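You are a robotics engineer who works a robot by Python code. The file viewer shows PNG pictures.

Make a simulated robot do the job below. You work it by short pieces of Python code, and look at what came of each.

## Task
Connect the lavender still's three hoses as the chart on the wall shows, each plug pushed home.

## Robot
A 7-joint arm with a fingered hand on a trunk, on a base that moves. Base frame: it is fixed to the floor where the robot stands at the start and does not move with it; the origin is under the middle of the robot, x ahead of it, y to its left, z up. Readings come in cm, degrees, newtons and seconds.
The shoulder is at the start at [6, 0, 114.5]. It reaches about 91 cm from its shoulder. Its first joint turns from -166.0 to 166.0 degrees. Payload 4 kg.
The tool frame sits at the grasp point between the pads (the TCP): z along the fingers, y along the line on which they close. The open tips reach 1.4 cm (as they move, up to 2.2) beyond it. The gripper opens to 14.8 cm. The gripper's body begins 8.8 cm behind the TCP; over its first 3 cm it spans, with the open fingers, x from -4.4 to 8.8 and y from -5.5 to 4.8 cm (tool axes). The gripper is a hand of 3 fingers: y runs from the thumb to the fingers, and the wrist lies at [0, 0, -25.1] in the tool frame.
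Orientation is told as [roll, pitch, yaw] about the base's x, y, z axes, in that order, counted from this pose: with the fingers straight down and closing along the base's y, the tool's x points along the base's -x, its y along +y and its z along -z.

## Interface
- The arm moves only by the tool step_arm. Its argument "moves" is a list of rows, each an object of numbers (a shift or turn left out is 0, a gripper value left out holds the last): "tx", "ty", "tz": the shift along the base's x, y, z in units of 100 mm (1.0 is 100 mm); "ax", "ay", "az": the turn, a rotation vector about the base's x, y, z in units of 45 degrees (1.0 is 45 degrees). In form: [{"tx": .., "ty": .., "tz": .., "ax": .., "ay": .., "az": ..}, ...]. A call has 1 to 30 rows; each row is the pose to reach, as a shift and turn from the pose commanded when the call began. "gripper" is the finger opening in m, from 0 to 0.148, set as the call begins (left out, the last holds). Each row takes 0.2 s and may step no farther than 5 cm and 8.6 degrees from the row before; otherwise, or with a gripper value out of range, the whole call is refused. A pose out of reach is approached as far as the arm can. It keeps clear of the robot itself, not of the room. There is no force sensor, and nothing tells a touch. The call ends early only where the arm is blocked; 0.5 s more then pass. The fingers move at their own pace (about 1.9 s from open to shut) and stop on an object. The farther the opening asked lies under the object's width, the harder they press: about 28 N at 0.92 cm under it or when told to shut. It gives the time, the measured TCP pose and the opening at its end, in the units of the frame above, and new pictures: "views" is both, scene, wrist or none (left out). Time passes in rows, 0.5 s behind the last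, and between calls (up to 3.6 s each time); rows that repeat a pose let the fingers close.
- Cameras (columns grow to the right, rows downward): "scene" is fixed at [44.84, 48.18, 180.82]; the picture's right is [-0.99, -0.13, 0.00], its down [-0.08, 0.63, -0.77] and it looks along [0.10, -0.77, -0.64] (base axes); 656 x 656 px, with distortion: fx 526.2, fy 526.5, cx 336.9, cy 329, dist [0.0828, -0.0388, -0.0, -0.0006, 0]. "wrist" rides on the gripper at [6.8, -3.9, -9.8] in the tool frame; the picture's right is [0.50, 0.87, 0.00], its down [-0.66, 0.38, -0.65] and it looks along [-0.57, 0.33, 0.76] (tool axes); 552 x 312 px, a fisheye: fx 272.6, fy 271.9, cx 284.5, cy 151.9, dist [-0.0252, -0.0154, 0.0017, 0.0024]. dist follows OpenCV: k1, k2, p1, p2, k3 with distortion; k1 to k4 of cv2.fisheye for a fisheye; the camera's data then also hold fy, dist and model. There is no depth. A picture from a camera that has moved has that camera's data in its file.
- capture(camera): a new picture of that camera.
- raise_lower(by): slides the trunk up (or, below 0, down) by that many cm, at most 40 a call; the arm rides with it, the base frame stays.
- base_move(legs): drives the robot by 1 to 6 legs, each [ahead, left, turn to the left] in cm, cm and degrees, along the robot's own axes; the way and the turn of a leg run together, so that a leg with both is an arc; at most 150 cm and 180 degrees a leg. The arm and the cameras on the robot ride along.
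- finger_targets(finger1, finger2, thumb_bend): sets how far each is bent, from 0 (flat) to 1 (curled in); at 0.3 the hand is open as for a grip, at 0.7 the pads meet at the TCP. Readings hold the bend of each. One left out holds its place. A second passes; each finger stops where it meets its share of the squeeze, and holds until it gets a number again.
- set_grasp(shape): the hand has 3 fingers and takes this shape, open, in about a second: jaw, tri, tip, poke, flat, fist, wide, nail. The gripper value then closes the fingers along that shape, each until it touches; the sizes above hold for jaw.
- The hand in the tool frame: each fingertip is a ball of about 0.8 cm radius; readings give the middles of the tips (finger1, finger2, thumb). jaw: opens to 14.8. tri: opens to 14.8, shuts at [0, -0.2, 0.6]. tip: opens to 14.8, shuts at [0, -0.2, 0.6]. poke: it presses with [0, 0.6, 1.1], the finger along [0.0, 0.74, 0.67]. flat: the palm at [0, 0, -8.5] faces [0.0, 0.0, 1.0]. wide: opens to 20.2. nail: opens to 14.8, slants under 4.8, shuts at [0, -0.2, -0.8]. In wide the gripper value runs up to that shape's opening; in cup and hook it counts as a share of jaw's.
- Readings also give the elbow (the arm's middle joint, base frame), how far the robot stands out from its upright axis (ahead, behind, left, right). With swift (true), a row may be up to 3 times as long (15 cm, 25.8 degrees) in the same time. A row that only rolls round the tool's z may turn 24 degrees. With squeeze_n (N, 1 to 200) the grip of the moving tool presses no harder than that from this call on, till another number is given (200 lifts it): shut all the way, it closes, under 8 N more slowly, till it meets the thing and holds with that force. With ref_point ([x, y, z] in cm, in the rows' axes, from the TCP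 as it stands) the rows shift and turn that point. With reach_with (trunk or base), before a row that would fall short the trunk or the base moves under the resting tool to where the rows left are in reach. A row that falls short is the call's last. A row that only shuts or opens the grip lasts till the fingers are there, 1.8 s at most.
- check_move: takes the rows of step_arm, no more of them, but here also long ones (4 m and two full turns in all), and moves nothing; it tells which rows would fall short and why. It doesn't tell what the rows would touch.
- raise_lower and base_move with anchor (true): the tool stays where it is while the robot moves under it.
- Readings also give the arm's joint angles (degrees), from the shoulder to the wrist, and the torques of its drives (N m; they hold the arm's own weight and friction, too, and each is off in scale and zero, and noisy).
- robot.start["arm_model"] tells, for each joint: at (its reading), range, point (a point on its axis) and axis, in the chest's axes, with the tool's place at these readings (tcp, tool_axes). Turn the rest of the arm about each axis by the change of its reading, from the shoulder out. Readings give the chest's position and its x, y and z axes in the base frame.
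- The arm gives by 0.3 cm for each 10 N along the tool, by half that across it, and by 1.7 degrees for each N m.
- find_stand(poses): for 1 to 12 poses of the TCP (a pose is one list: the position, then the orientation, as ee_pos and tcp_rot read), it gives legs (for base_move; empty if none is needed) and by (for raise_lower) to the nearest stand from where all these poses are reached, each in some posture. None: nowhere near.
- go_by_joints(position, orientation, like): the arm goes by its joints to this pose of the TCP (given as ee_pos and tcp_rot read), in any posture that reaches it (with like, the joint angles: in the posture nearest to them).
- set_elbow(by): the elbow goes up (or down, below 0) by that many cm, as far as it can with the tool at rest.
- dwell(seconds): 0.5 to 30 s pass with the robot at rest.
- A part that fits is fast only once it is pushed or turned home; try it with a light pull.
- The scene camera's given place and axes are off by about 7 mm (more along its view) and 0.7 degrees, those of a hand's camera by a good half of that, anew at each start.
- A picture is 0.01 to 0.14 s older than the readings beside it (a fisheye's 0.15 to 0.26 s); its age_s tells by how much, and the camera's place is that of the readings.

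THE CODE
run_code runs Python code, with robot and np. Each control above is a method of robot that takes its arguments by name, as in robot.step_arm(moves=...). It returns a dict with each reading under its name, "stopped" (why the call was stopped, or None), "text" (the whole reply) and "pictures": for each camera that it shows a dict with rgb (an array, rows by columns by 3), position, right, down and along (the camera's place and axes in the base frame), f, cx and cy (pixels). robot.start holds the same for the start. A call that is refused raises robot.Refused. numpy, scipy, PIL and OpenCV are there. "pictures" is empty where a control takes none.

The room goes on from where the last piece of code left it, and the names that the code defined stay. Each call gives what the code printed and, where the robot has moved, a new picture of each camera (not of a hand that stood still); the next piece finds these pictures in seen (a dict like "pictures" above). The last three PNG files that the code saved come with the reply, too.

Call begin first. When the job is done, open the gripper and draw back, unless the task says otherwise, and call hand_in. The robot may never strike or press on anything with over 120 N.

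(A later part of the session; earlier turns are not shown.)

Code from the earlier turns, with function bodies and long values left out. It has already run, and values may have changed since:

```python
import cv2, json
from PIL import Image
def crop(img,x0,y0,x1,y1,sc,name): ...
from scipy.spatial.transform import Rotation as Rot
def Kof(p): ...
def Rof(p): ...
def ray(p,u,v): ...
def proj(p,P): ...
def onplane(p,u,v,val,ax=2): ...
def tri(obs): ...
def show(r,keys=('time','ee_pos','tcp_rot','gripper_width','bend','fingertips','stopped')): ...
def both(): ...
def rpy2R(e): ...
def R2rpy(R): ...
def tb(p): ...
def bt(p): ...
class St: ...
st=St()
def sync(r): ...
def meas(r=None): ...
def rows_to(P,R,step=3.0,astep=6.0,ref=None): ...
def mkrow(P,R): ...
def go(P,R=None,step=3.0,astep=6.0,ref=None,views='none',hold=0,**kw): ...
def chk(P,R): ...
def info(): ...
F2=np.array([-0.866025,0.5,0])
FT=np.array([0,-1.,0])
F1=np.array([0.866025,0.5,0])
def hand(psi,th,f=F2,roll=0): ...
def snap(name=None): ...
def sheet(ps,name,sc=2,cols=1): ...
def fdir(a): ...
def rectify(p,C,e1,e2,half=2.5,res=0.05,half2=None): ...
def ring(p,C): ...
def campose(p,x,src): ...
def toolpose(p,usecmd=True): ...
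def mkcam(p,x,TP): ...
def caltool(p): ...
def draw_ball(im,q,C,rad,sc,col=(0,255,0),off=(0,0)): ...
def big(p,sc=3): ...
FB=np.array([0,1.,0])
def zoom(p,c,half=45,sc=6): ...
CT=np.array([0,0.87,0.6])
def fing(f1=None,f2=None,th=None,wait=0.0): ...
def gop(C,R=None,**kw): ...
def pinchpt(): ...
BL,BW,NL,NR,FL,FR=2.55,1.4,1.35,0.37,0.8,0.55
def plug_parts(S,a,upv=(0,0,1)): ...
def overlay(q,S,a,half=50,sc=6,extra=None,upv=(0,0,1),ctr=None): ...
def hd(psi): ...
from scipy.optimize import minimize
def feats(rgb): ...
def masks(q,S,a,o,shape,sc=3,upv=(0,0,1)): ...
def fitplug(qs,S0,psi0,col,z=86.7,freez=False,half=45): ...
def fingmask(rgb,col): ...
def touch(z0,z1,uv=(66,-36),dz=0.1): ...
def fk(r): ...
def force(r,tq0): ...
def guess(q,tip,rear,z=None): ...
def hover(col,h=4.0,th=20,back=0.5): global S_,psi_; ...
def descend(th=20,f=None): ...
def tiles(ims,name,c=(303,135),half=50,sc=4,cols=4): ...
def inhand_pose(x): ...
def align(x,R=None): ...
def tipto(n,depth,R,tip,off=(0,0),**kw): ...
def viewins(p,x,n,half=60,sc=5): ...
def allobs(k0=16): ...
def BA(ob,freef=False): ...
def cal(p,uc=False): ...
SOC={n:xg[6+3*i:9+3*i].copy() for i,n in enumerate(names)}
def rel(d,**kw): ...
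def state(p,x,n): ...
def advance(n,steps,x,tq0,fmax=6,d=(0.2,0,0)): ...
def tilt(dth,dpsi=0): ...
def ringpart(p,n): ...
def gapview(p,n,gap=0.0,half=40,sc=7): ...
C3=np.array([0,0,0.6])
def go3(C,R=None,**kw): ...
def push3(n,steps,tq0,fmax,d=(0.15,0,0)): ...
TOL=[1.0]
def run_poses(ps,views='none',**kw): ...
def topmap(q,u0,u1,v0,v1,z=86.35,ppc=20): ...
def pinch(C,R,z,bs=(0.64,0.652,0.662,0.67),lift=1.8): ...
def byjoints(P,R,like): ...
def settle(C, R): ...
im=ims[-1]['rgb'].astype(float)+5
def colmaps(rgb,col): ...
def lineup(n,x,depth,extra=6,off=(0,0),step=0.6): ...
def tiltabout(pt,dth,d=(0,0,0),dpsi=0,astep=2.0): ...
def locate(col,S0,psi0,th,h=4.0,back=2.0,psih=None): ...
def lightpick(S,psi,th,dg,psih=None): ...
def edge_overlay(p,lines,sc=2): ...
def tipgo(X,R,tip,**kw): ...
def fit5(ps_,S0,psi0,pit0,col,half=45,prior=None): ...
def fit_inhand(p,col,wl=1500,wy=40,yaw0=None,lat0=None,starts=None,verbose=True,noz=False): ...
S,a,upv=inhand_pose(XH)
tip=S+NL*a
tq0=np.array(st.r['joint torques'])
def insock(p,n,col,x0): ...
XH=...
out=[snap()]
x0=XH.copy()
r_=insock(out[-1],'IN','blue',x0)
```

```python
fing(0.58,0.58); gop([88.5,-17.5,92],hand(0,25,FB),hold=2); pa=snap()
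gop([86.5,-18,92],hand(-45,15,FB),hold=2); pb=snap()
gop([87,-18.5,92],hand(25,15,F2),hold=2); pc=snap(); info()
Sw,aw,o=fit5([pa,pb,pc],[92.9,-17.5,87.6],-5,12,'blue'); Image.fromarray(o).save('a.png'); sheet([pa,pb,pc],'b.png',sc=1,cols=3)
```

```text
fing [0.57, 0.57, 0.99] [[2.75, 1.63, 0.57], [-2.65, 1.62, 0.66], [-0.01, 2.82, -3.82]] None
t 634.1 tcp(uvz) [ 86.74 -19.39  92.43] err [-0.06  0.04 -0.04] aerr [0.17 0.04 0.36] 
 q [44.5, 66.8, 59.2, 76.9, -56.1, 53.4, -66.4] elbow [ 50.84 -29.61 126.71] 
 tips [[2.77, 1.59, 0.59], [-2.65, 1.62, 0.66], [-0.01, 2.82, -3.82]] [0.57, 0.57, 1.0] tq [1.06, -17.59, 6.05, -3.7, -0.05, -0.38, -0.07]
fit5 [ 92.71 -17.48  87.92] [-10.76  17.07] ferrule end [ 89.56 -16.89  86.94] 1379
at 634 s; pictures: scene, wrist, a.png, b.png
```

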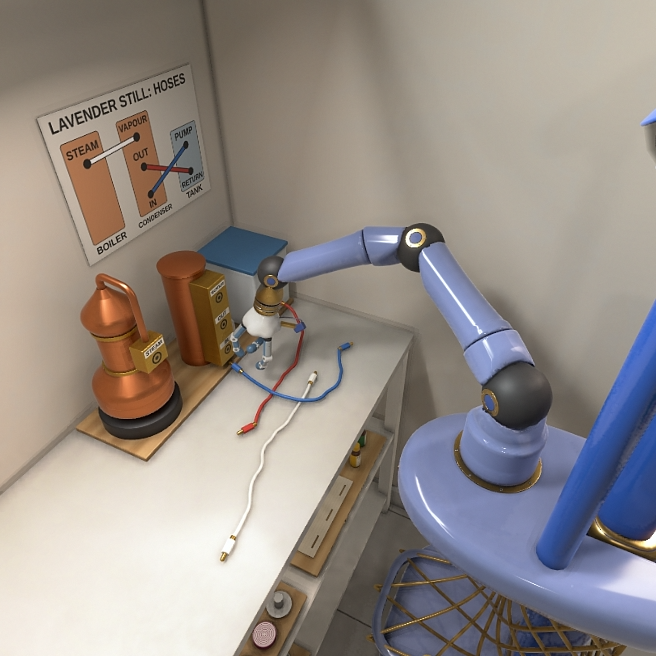

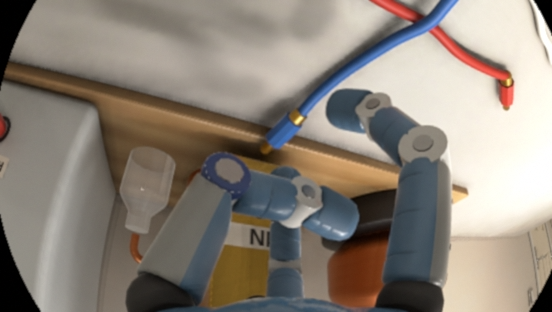

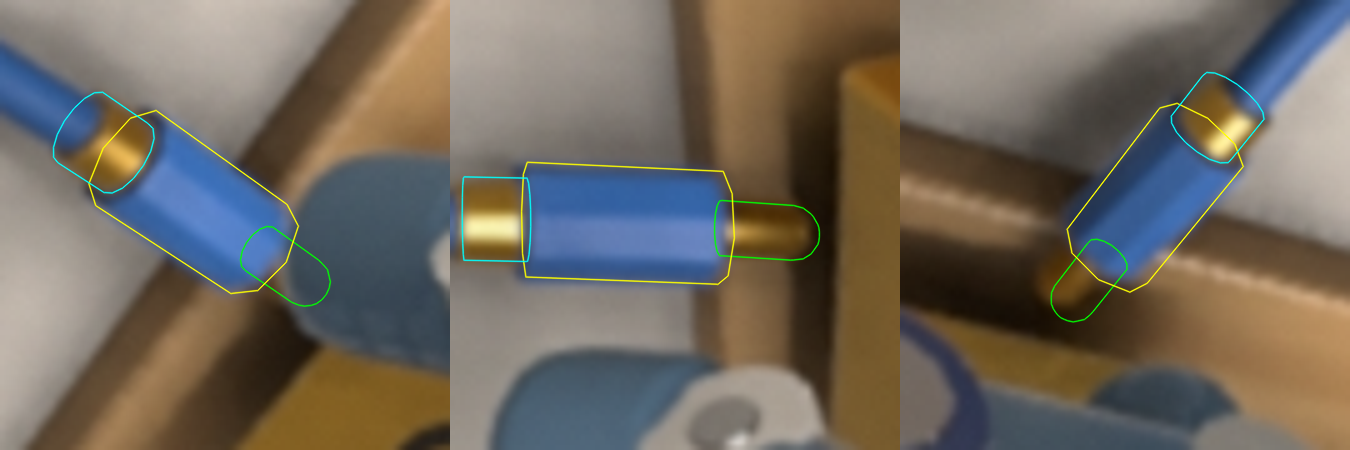

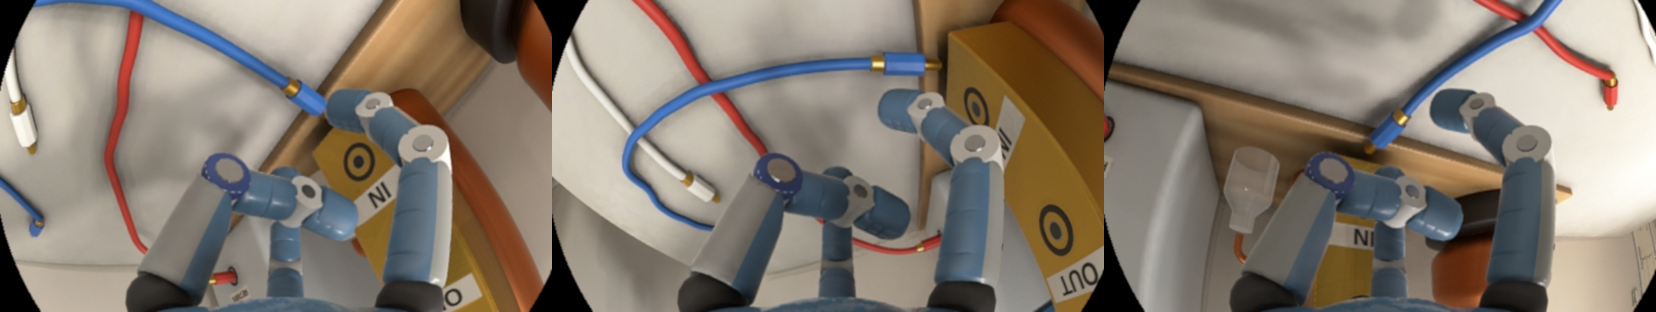

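```python
print(CT,C3,FB,F1,F2,FT,TOL)
print(info() if callable(info) else info)
```

```text
[0.   0.87 0.6 ] [0.  0.  0.6] [0. 1. 0.] [0.87 0.5  0.  ] [-0.87  0.5   0.  ] [ 0. -1.  0.] [1.0]
t 634.1 tcp(uvz) [ 86.74 -19.39  92.43] err [-0.06  0.04 -0.04] aerr [0.17 0.04 0.36] 
 q [44.5, 66.8, 59.2, 76.9, -56.1, 53.4, -66.4] elbow [ 50.84 -29.61 126.71] 
 tips [[2.77, 1.59, 0.59], [-2.65, 1.62, 0.66], [-0.01, 2.82, -3.82]] [0.57, 0.57, 1.0] tq [1.06, -17.59, 6.05, -3.7, -0.05, -0.38, -0.07]
None
at 634 s; pictures: none, as the robot has not moved
```

```python
p=snap(); Image.fromarray(big(p,2)).save('w.png')
r=robot.capture(camera='scene'); Image.fromarray(big(r['pictures']['scene'],2)).save('s.png')
```

```text
at 634 s; pictures: w.png, s.png
```

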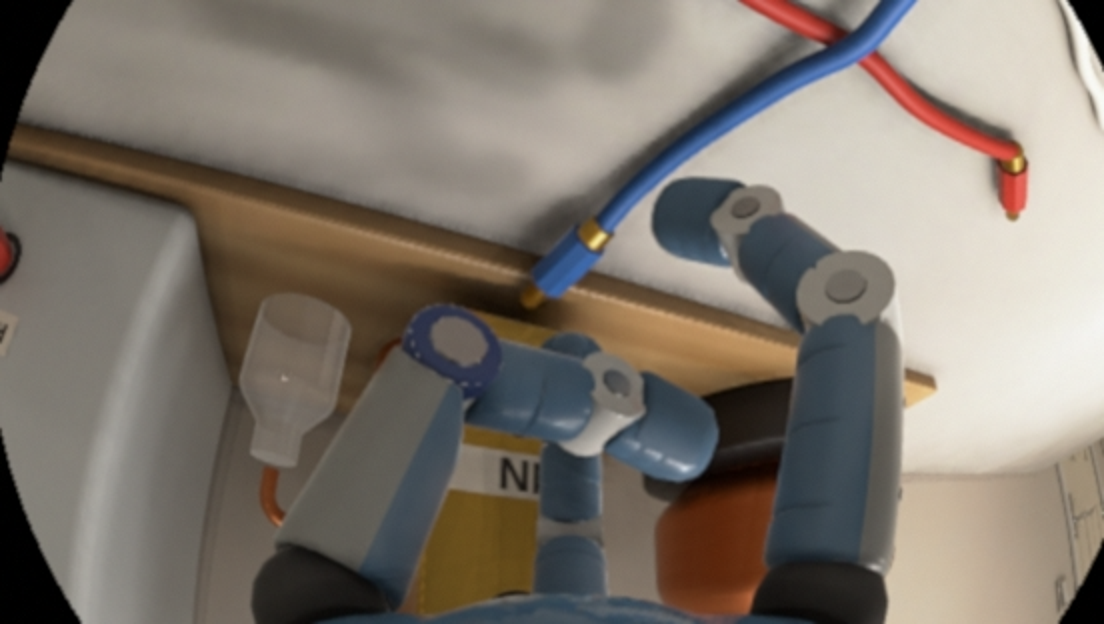

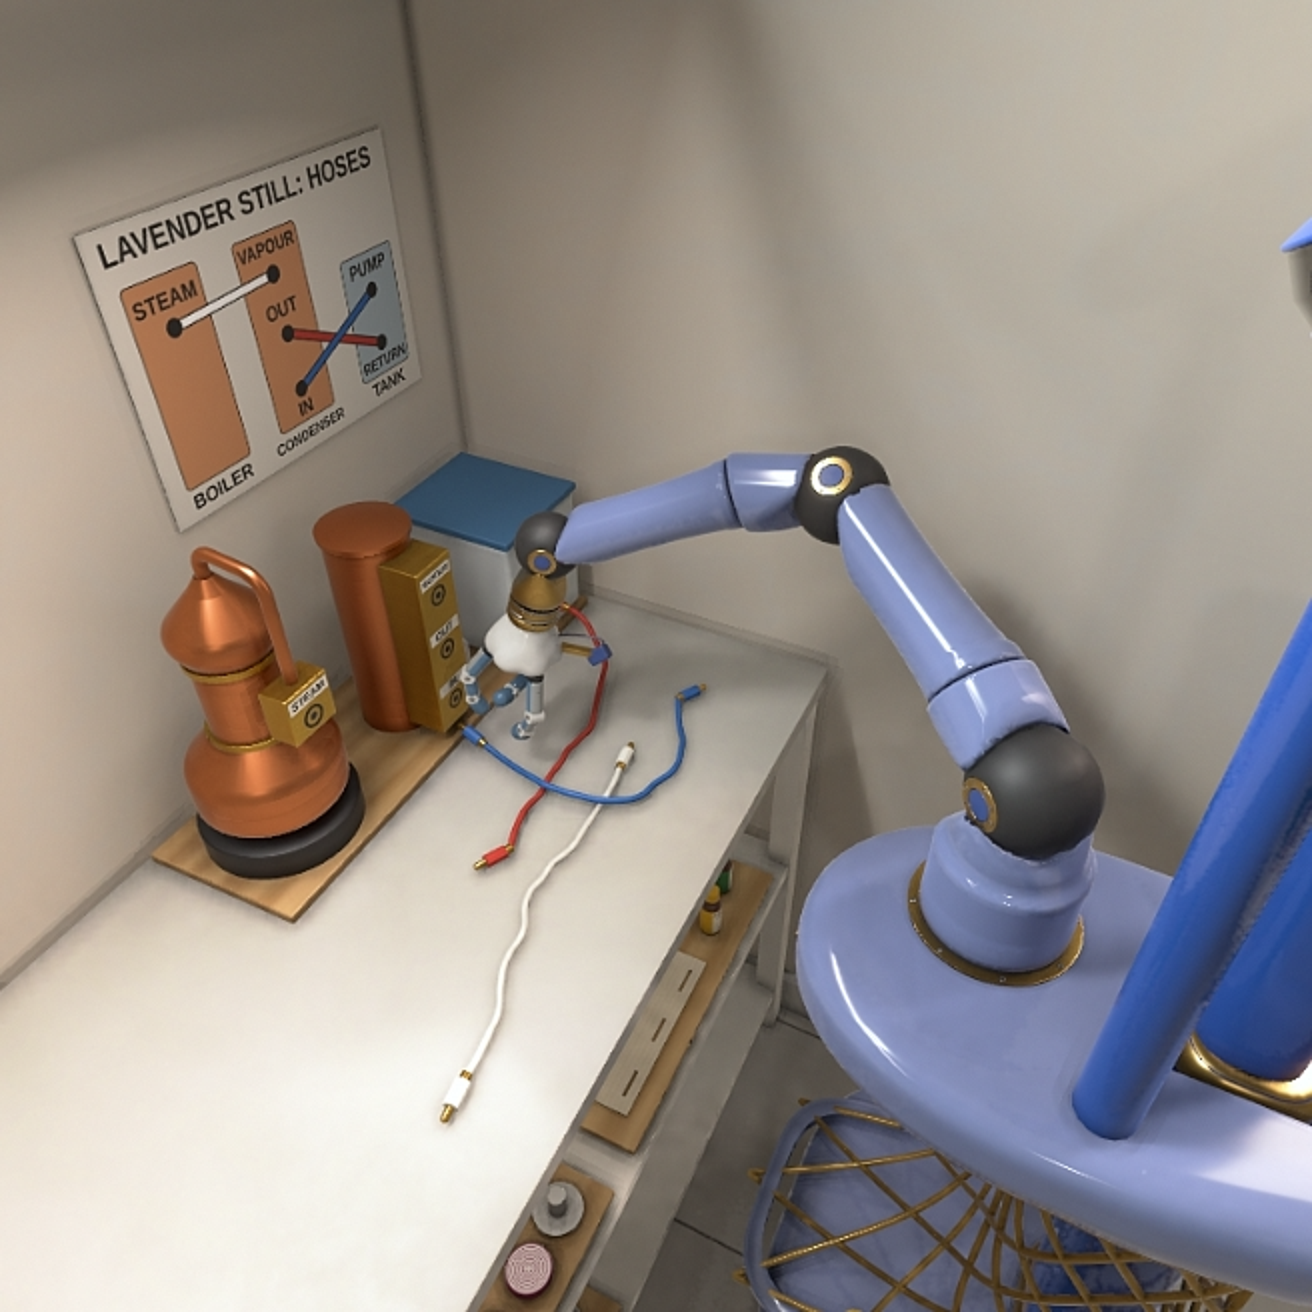

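```python
print(Sw,aw)
gop([80,-18,101],step=2.5)
fing(0.5,0.5); fing(th=0.5); st.r=robot.set_grasp(shape='tri')
go(st.P,hold=3,gripper=0.03); print(st.r['fingertips'],st.r['bend'],st.r['gripper_width'])
R3=hand(-10,65,F1)
go3([84,-16,97],R3,step=2.5,hold=1); info()
go3([88,-16.6,91.5],R3,step=1.5,hold=2); info()
p=snap(); Image.fromarray(big(p,2)).save('w.png')
```

```text
[ 92.71 -17.48  87.92] [ 0.94 -0.18  0.29]
fing [0.5, 0.5, 1.0] [[3.87, 2.35, 0.68], [-3.89, 2.33, 0.61], [-0.01, 2.82, -3.82]] None
fing [0.5, 0.5, 0.59] [[3.87, 2.35, 0.68], [-3.89, 2.33, 0.61], [-0.01, -1.72, -0.08]] None
[[2.02, 1.12, 0.6], [-1.9, 1.18, 0.56], [-0.05, -2.34, 0.54]] [0.62, 0.62, 0.61] 3.04
t 647.1 tcp(uvz) [ 83.46 -15.79  97.05] err [-0.01  0.12 -0.2 ] aerr [-0.24  0.06 -0.41] 
 q [48.1, 57.3, 51.3, 127.4, 15.7, -61.3, 12.9] elbow [ 48.16 -29.66 131.32] 
 tips [[2.02, 1.12, 0.6], [-1.99, 1.17, 0.6], [-0.05, -2.34, 0.54]] [0.62, 0.62, 0.61] tq [0.82, -13.3, 5.02, -2.75, -0.64, -0.78, -0.11]
t 648.7 tcp(uvz) [ 87.48 -16.54  91.63] err [ 0.01 -0.03 -0.12] aerr [-0.33 -0.02 -0.36] 
 q [43.8, 67.3, 46.8, 116.1, 10.5, -59.6, 11.7] elbow [ 51.2  -29.73 125.83] 
 tips [[2.02, 1.12, 0.6], [-1.99, 1.17, 0.6], [-0.05, -2.34, 0.54]] [0.62, 0.62, 0.61] tq [0.77, -14.18, 5.65, -2.29, -0.68, -0.74, -0.04]
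at 649 s; pictures: scene, wrist, w.png
```

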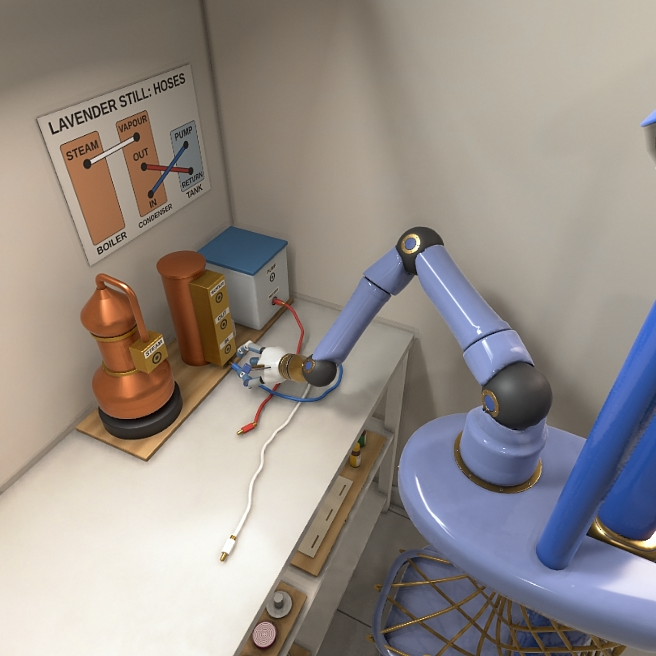

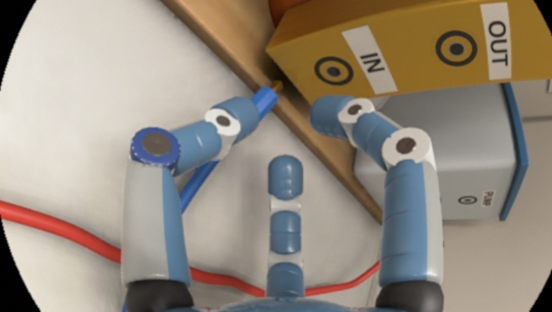

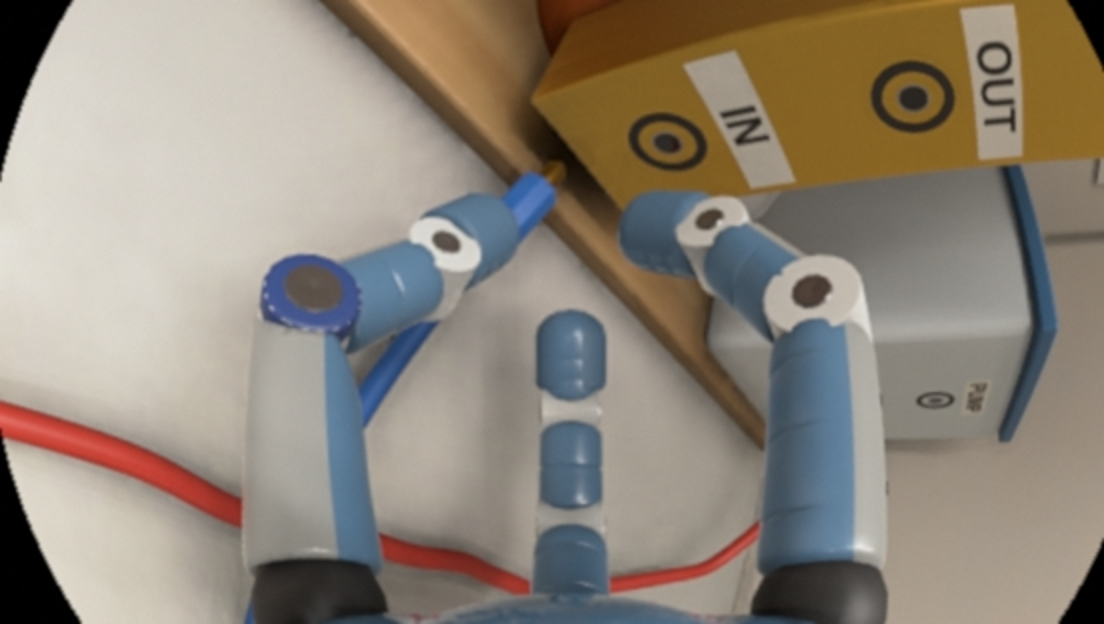

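```python
qt=caltool(p)
for nm,px in dict(pip=(157,144),dip=(222,121),mcp=(157,300)).items():
    d=ray(qt,*px); o=qt['position']; t=(0.95-o[0])/d[0]; X=o+t*d; X[0]=0
    print(nm,X,[ (th,round(float((hand(0,th,F1)@(X-C3))[2]),2)) for th in (55,60,65,70)])
pd_=p
S5,a5,im=fit5([pa,pb,pc,pd_],Sw,-10,14,'blue'); Image.fromarray(im).save('f.png')
```

```text
Traceback (most recent call last):
  File "code90", line 4, in <module>
    print(nm,X,[ (th,round(float((hand(0,th,F1)@(X-C3))[2]),2)) for th in (55,60,65,70)])
                                  ~~~~~~~~~~~~~^^~~~~~
ValueError: matmul: Input operand 1 has a mismatch in its core dimension 0, with gufunc signature (n?,k),(k,m?)->(n?,m?) (size 2 is different from 3)
at 649 s; pictures: none, as the robot has not moved
```

```python
qt=caltool(p)
for nm,px in dict(pip=(157,144),dip=(222,121),mcp=(157,300)).items():
    Xk=onplane(qt,*px,0.95,0); Xk[0]=0
    print(nm,Xk,[ (th,round(float((hand(0,th,F1)@(Xk-C3))[2]),2)) for th in (55,60,65,70)])
pd_=p
S5,a5,im=fit5([pa,pb,pc,pd_],Sw,-10,14,'blue'); Image.fromarray(im).save('f.png')
```

```text
pip [ 0.   -5.35 -4.14] [(55, 0.53), (60, 0.05), (65, -0.42), (70, -0.89)]
dip [ 0.   -3.47 -1.59] [(55, -0.17), (60, -0.41), (65, -0.65), (70, -0.88)]
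mcp [ 0.   -3.96 -8.88] [(55, 3.82), (60, 3.03), (65, 2.21), (70, 1.38)]
fit5 [ 92.7  -17.49  87.92] [-11.17  16.59] ferrule end [ 89.55 -16.87  86.96] 2158
at 649 s; pictures: f.png
```

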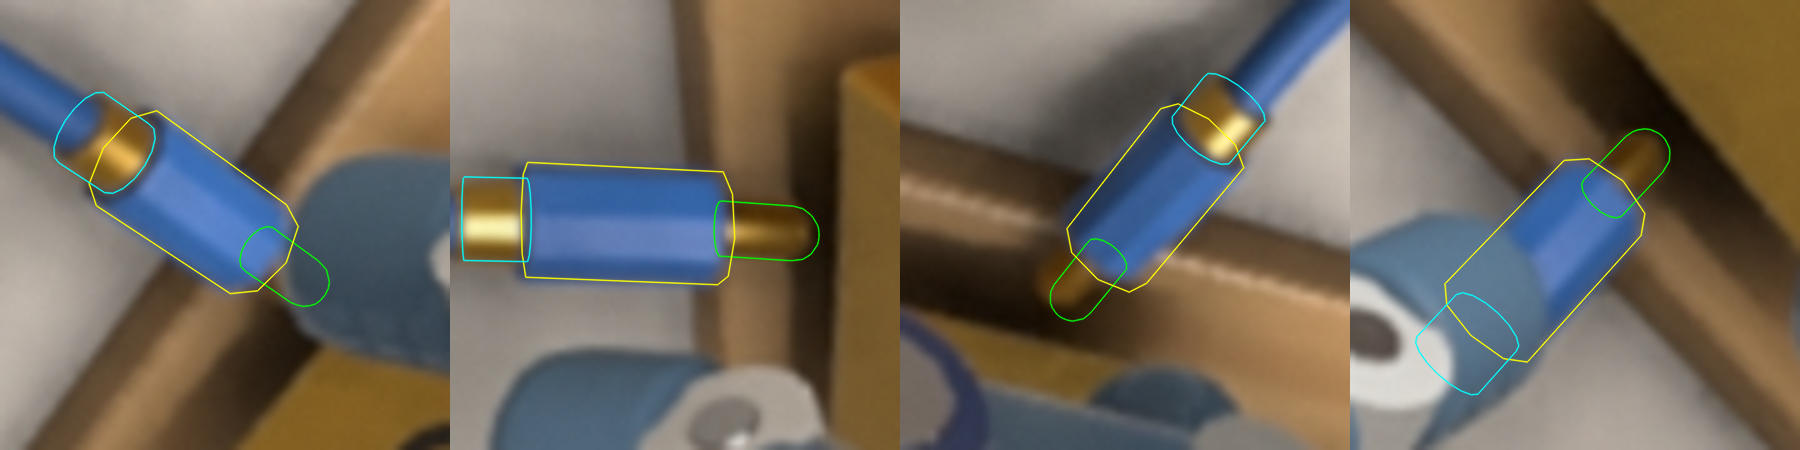

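```python
R3=hand(-11,65,F1)
Cc=np.array([91.15,-17.2,87.7])
go(st.P,hold=2,gripper=0.027)
go3(Cc+[-0.8,0.15,2.2],R3,step=1,hold=1); ims=[snap()]; tq=[st.r['joint torques']]
go3(Cc+[0,0,1.2],step=0.5,hold=1); ims.append(snap()); tq.append(st.r['joint torques'])
tq0=np.array(tq[-1])
for dz in (0.8,0.5,0.3):
    go3(Cc+[0,0,dz],step=0.3,hold=1); ims.append(snap()); F=force(st.r,tq0); print(dz,F.round(1),tb(meas()[0]-st.P),st.r['fingertips'])
    if F[2]>3: break
tiles(ims,'t.png',c=(285,135),half=60,sc=4,cols=3)
```

```text
0.8 [-0.3 -0.   0.1] [-0.08  0.07 -0.01] [[1.79, 1.08, 0.53], [-1.86, 0.97, 0.54], [-0.04, -1.98, 0.61]]
0.5 [-0.2  0.1 -0.1] [-0.02 -0.02 -0.1 ] [[1.79, 1.08, 0.53], [-1.86, 0.97, 0.54], [-0.04, -1.98, 0.61]]
0.3 [0.1 0.2 1. ] [-0.01  0.08 -0.07] [[1.79, 1.08, 0.53], [-1.86, 1.15, 0.54], [-0.04, -1.98, 0.61]]
at 653 s; pictures: scene, wrist, t.png
```

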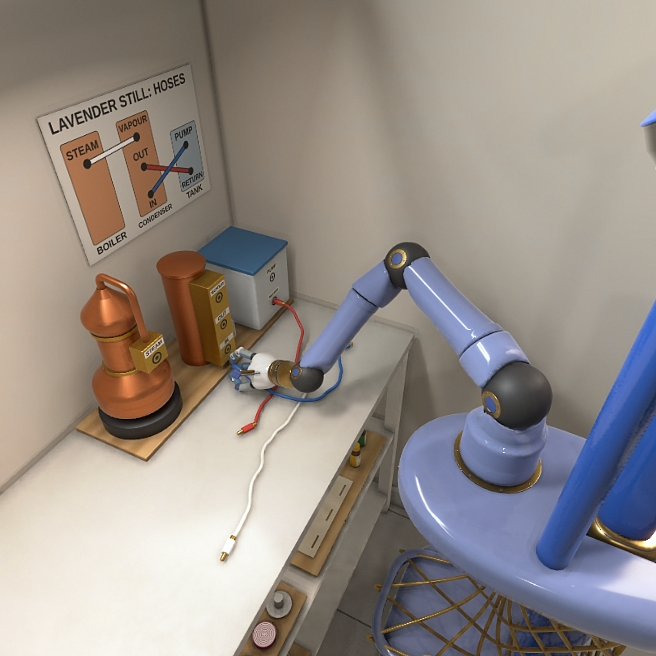

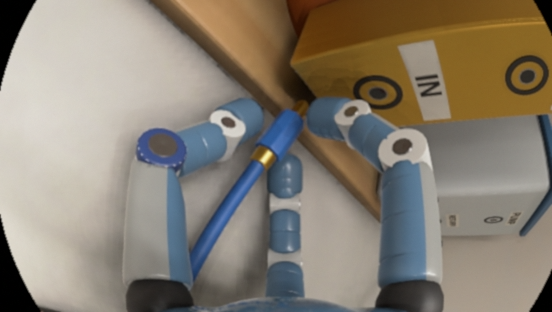

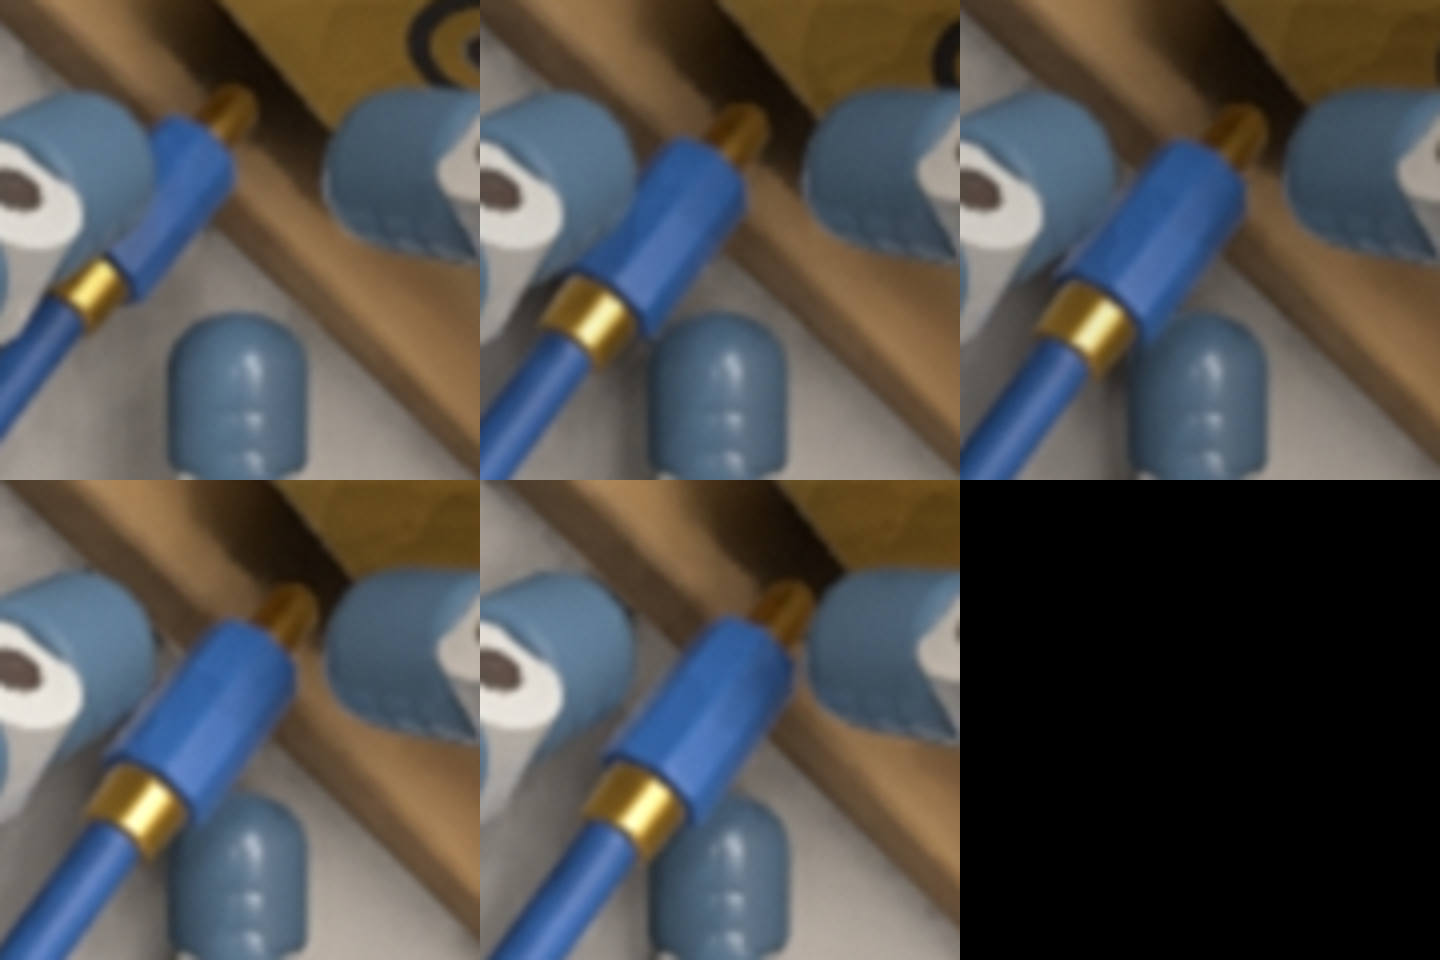

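```python
S5,a5,im=fit5([pb,pd_,ims[2],ims[-1]],Sw,-10,14,'blue'); Image.fromarray(im).save('f.png')
def tipsrel(p,S,a):
    P,R=toolpose(p,False); e1=np.cross([0,0,1],a); e1/=np.linalg.norm(e1); e2=np.cross(a,e1)
    for t in p['tips']:
        X=tb(P+R@t); d=X-S; print('  tip',X,'along,left,up',np.array([d@a,d@e1,d@e2]),'r',round(float(np.hypot(d@e1,d@e2)),2))
tipsrel(ims[-1],S5,a5)
```

```text
fit5 [ 92.82 -17.54  87.83] [-7.91 18.45] ferrule end [ 89.67 -17.1   86.77] 1970
  tip [ 92.02 -17.33  89.93] along,left,up [-0.12  0.1   2.25] r 2.25
  tip [ 90.36 -18.93  87.1 ] along,left,up [-2.36 -1.72  0.01] r 1.72
  tip [ 91.15 -15.39  87.06] along,left,up [-2.1   1.89 -0.11] r 1.9
at 653 s; pictures: f.png
```

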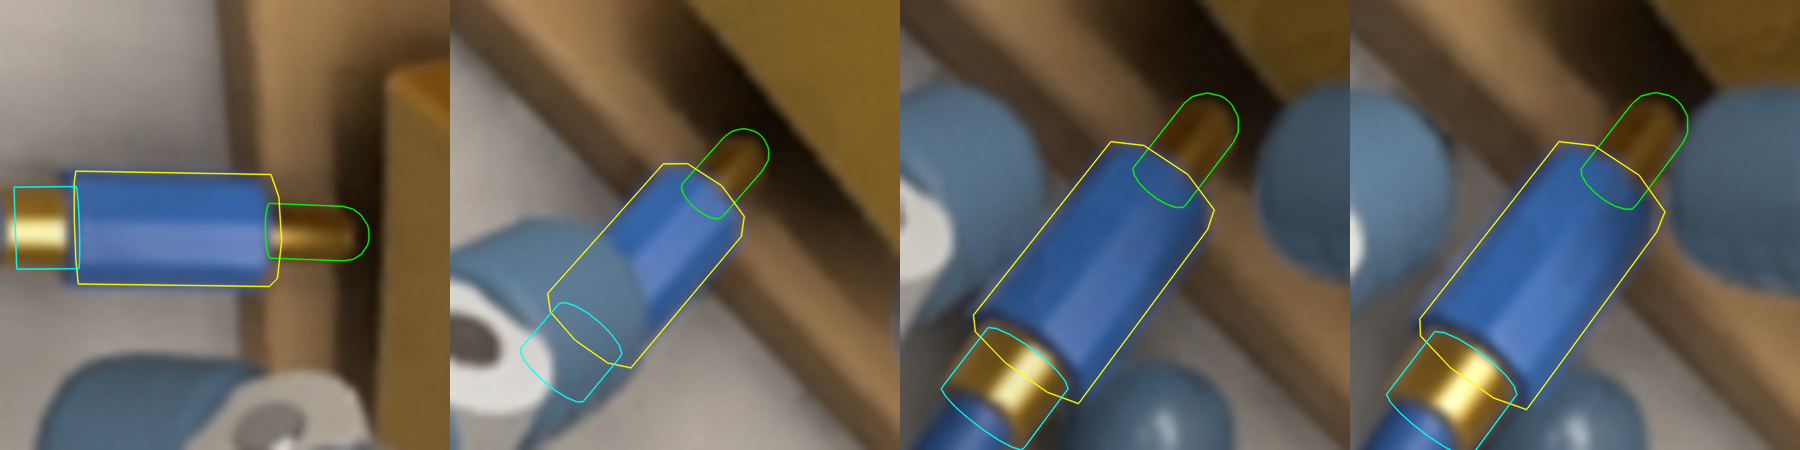

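```python
ims=[]
go(st.P,hold=3,gripper=0.022); ims.append(snap()); print(st.r['fingertips'],st.r['gripper_width'],force(st.r,tq0).round(1))
for dz in (0.15,0.0,-0.1):
    go3(Cc+[0,0,dz],step=0.3,hold=1); ims.append(snap()); F=force(st.r,tq0); print(dz,F.round(1),tb(meas()[0]-st.P),st.r['fingertips'])
    if F[2]>2.5: break
tipsrel(ims[-1],S5,a5)
tiles(ims,'t.png',c=(285,135),half=60,sc=4,cols=4)
```

```text
[[1.65, 1.02, 0.66], [-1.66, 1.02, 0.61], [0.05, -1.89, 0.61]] 2.13 [-0.1 -0.1  0. ]
0.15 [-0.2 -0.2  1.4] [ 0.05 -0.01 -0.11] [[1.65, 1.02, 0.66], [-1.56, 0.97, 0.56], [0.05, -1.89, 0.61]]
0.0 [-0.3 -0.1  4. ] [-0.07  0.15 -0.04] [[1.65, 1.02, 0.66], [-1.56, 0.99, 0.58], [0.05, -1.89, 0.61]]
  tip [ 91.99 -17.42  89.49] along,left,up [-0.27  0.    1.83] r 1.83
  tip [ 90.45 -18.74  87.  ] along,left,up [-2.33 -1.52 -0.1 ] r 1.52
  tip [ 91.11 -15.51  86.92] along,left,up [-2.16  1.77 -0.24] r 1.79
at 656 s; pictures: scene, wrist, t.png
```

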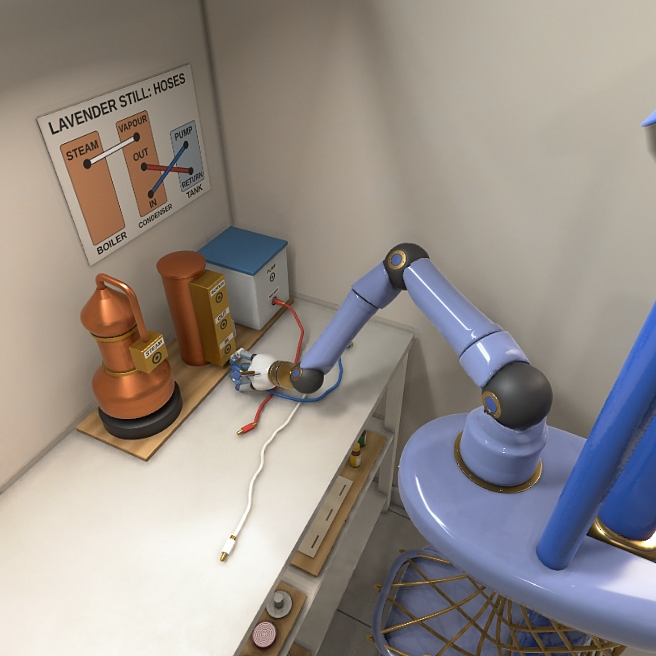

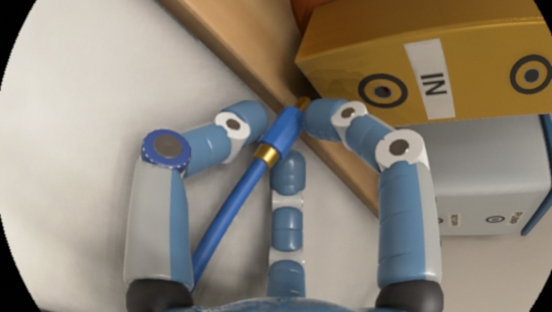

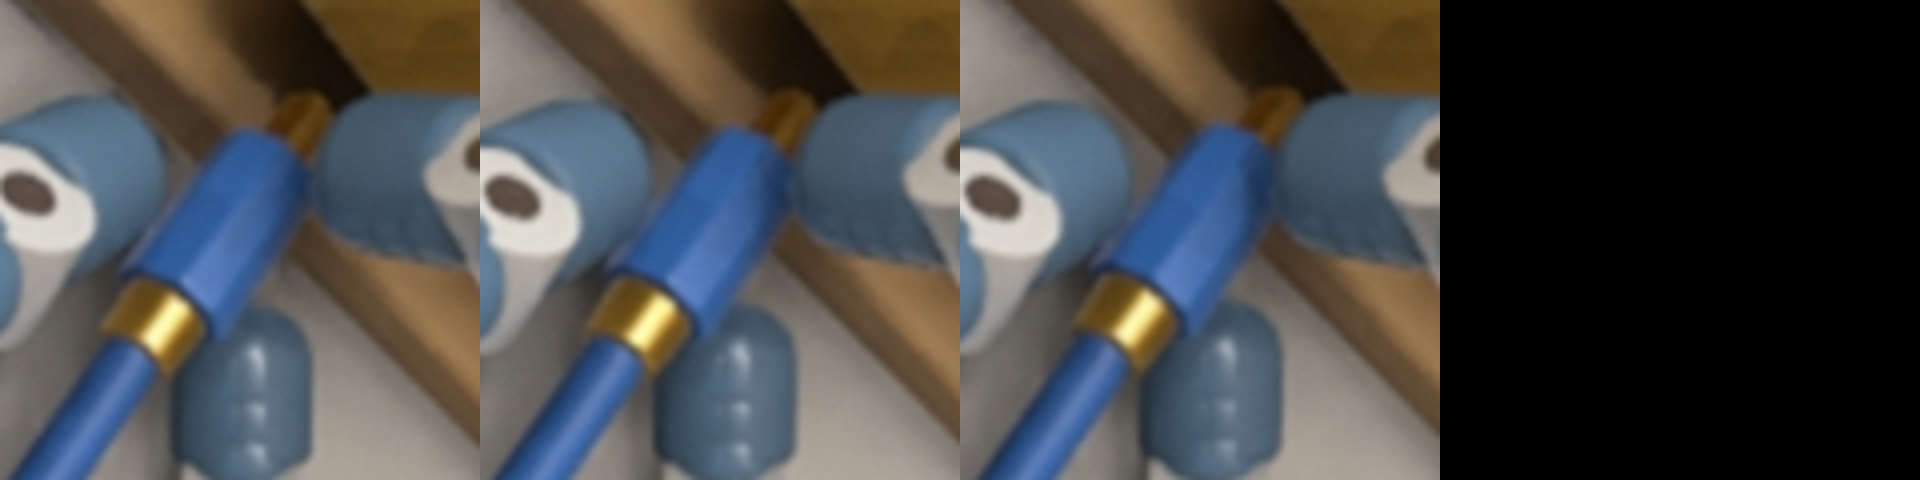

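```python
ims=[]
for g in (0.018,0.014,0.010):
    go(st.P,hold=3,gripper=g); ims.append(snap()); print(g,st.r['fingertips'],st.r['gripper_width'],st.r['bend'],force(st.r,tq0).round(1))
tipsrel(ims[-1],S5,a5)
tiles(ims,'t.png',c=(285,135),half=60,sc=4,cols=3)
```

```text
0.018 [[1.3, 0.69, 0.48], [-1.07, 0.78, 0.4], [-0.09, -1.51, 0.45]] 1.98 [0.67, 0.68, 0.65] [ 0.4 -0.   2.4]
0.014 [[1.3, 0.69, 0.48], [-0.93, 0.77, 0.31], [-0.03, -1.39, 0.45]] 1.92 [0.67, 0.69, 0.65] [1.6 0.  3.7]
0.01 [[1.38, 0.58, 0.43], [-0.73, 0.93, 0.19], [0.0, -1.26, 0.31]] 1.91 [0.67, 0.7, 0.65] [1.6 0.2 5.5]
  tip [ 91.73 -17.1   89.24] along,left,up [-0.64  0.28  1.69] r 1.71
  tip [ 90.57 -18.26  87.84] along,left,up [-2.01 -1.02  0.68] r 1.23
  tip [ 90.94 -16.03  87.36] along,left,up [-2.11  1.24  0.2 ] r 1.25
at 659 s; pictures: scene, wrist, t.png
```

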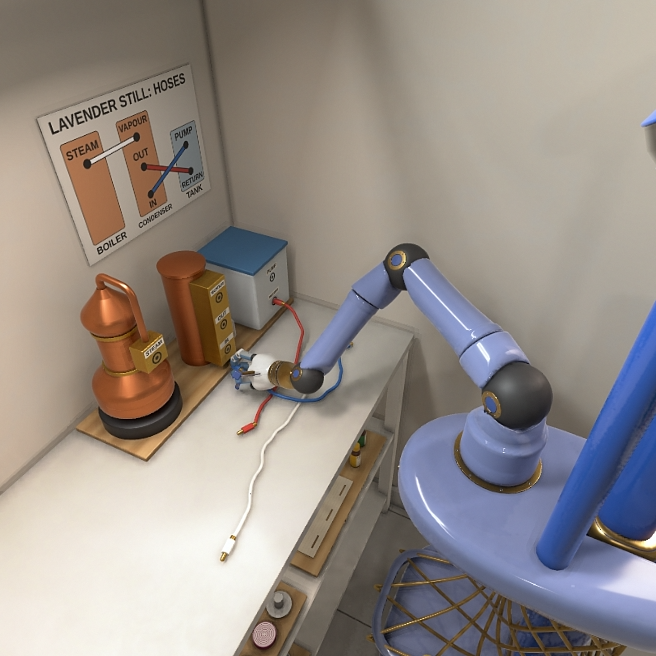

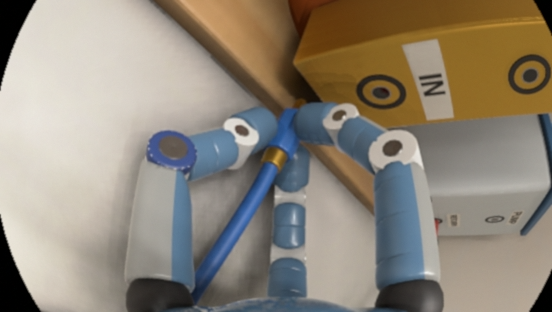

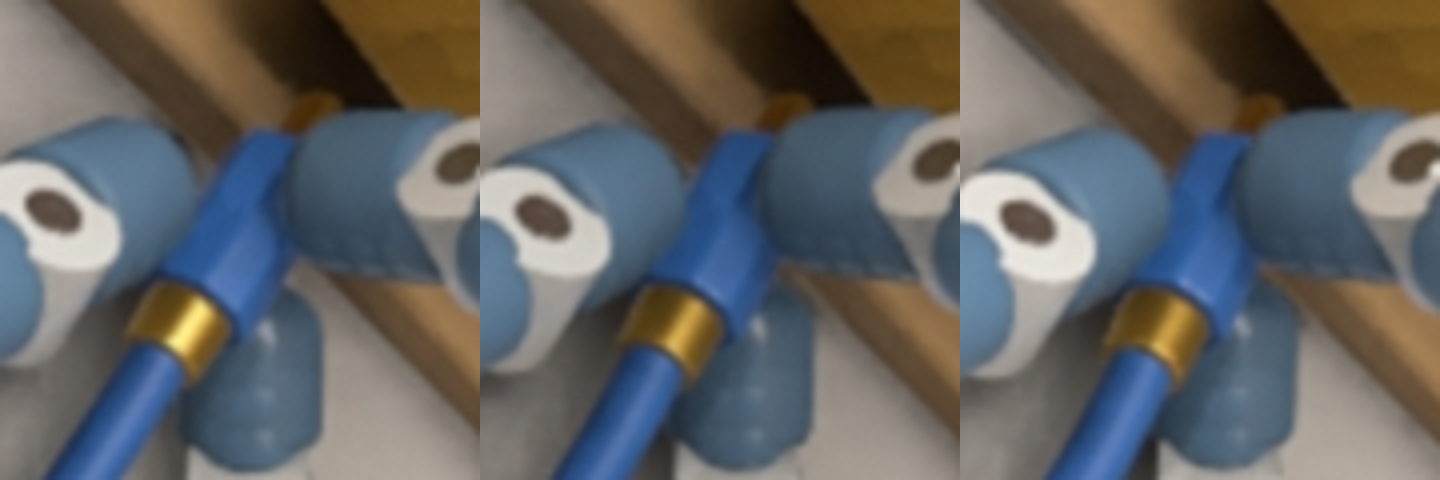

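```python
ims=[]
for d in ([-0.3,0,0.25],[-0.7,0,0.25],[-1.0,0.1,1.0],[-1.0,0.1,1.5]):
    rel(d,step=0.4,hold=1); ims.append(snap()); print(st.r['fingertips'],st.r['gripper_width'],st.r['bend'],force(st.r,tq0).round(1))
tiles(ims,'t.png',c=(285,135),half=60,sc=4,cols=4)
```

```text
[[1.18, 0.62, 0.37], [-0.92, 0.79, 0.31], [0.0, -1.26, 0.31]] 1.91 [0.68, 0.69, 0.65] [0.5 0.2 2.8]
[[0.87, 0.68, 0.27], [-1.06, 0.62, 0.36], [-0.01, -1.41, 0.45]] 1.95 [0.7, 0.69, 0.65] [ 0.  -0.  -0.1]
[[0.87, 0.68, 0.27], [-1.08, 0.57, 0.31], [0.02, -1.48, 0.41]] 1.96 [0.7, 0.69, 0.65] [ 0.3 -0.1  0.2]
[[0.82, 0.53, 0.31], [-1.08, 0.57, 0.31], [0.02, -1.48, 0.41]] 1.96 [0.7, 0.69, 0.65] [ 1.2 -0.  -0.5]
at 663 s; pictures: scene, wrist, t.png
```

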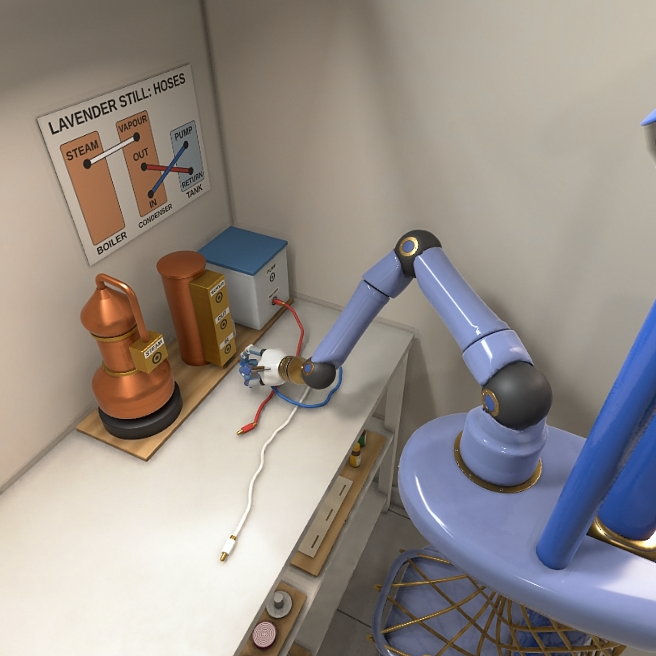

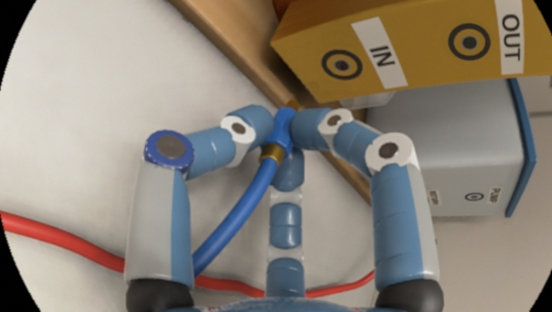

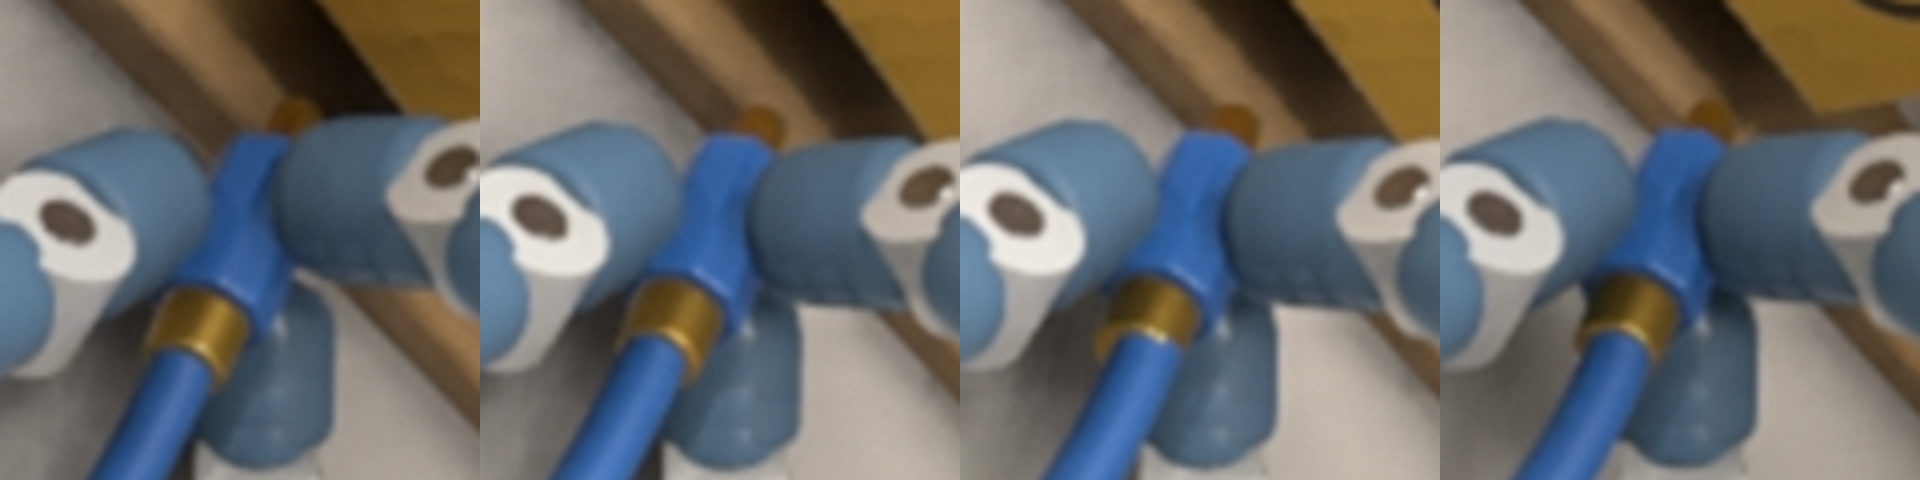

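```python
go3([85.5,-16.5,93],hand(-5,65,F1),step=1.5,hold=2); p=snap(); print(st.r['fingertips'])
UP1=np.array([0.866,0.5,0]); LF1=np.array([0.5,-0.866,0])   # tool directions of 'up' and 'left' with finger1 on top
def pose3(x):
    y,t=np.radians(x[3]*10),np.radians(x[4]*10)
    a=np.sin(y)*np.cos(t)*LF1+np.sin(t)*UP1+np.cos(y)*np.cos(t)*np.array([0,0,1.])
    S=np.array([0,0,0.35])+x[0]*LF1+x[1]*UP1+x[2]*a
    upv=UP1-a*(UP1@a); upv/=np.linalg.norm(upv)
    return S,a,Rot.from_rotvec(a*np.radians(x[5]*30)).apply(upv)
def fit3(p,col,x0=(0,0,1.5,0,1.5,0),wt=300,half=45,verbose=True):
    q=caltool(p); c=np.array([282,137]); o=c-half; im=p['rgb'][o[1]:o[1]+2*half,o[0]:o[0]+2*half]
    br,bo=colmaps(im,col); w=1-cv2.dilate(fingmask(im,col).astype(np.uint8),np.ones((2,2),np.uint8)).astype(np.float32)
    Y,X=np.mgrid[:2*half,:2*half]
    S,a,upv=pose3(x0); f=proj(q,S-(BL+0.4)*a)-o; d=proj(q,S)-o-f; d/=np.linalg.norm(d)
    beh=((X-f[0])*d[0]+(Y-f[1])*d[1]<2)
    if bo is not None: w[beh&(bo>0.2)]=0
    tp=p['tips']
    def rad(S,a): dd=tp-S; return np.linalg.norm(dd-np.outer(dd@a,a),axis=1)
    def cost(x,pri=True):
        S,a,upv=pose3(x); m1,m2=masks(q,S,a,o,br.shape,upv=upv)
        e=(w*(m1-br)**2).sum()+((w*(m2-bo)**2).sum() if bo is not None else 0)
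        r=rad(S,a); return e+(wt*((r-r.mean())**2).sum() if pri else 0)
    best=None
    for ro in (0,0.5,1.0):
        x=np.array(x0,float); x[5]=ro
        for it in range(3):
            so=minimize(cost,x,method='Nelder-Mead',options=dict(initial_simplex=np.vstack([x,x+(0.25,-0.15,0.08)[it]*np.eye(6)]),xatol=0.005,fatol=0.03,maxfev=500)); x=so.x
        if best is None or so.fun<best.fun: best=so
    S,a,upv=pose3(best.x)
    if verbose: print('fit3',best.x*[1,1,1,10,10,30],'tip',S+NL*a,'r',rad(S,a),'along',(tp-S)@a,'cost',round(best.fun),round(cost(best.x,False)))
    return best.x,overlay(q,S,a,45,7,upv=upv,ctr=c)
x3,im=fit3(p,'blue'); Image.fromarray(np.hstack([im,zoom(p,np.array([282,137]),45,7)[0]])).save('f.png')
```

```text
[[0.87, 0.45, 0.29], [-1.08, 0.57, 0.31], [0.02, -1.48, 0.41]]
fit3 [ 0.14 -0.27  1.86  1.11 17.88  9.81] tip [0.71 0.18 3.4 ] r [1.21 1.22 1.24] along [-1.53 -2.03 -1.92] cost 209 209
at 665 s; pictures: scene, wrist, f.png
```

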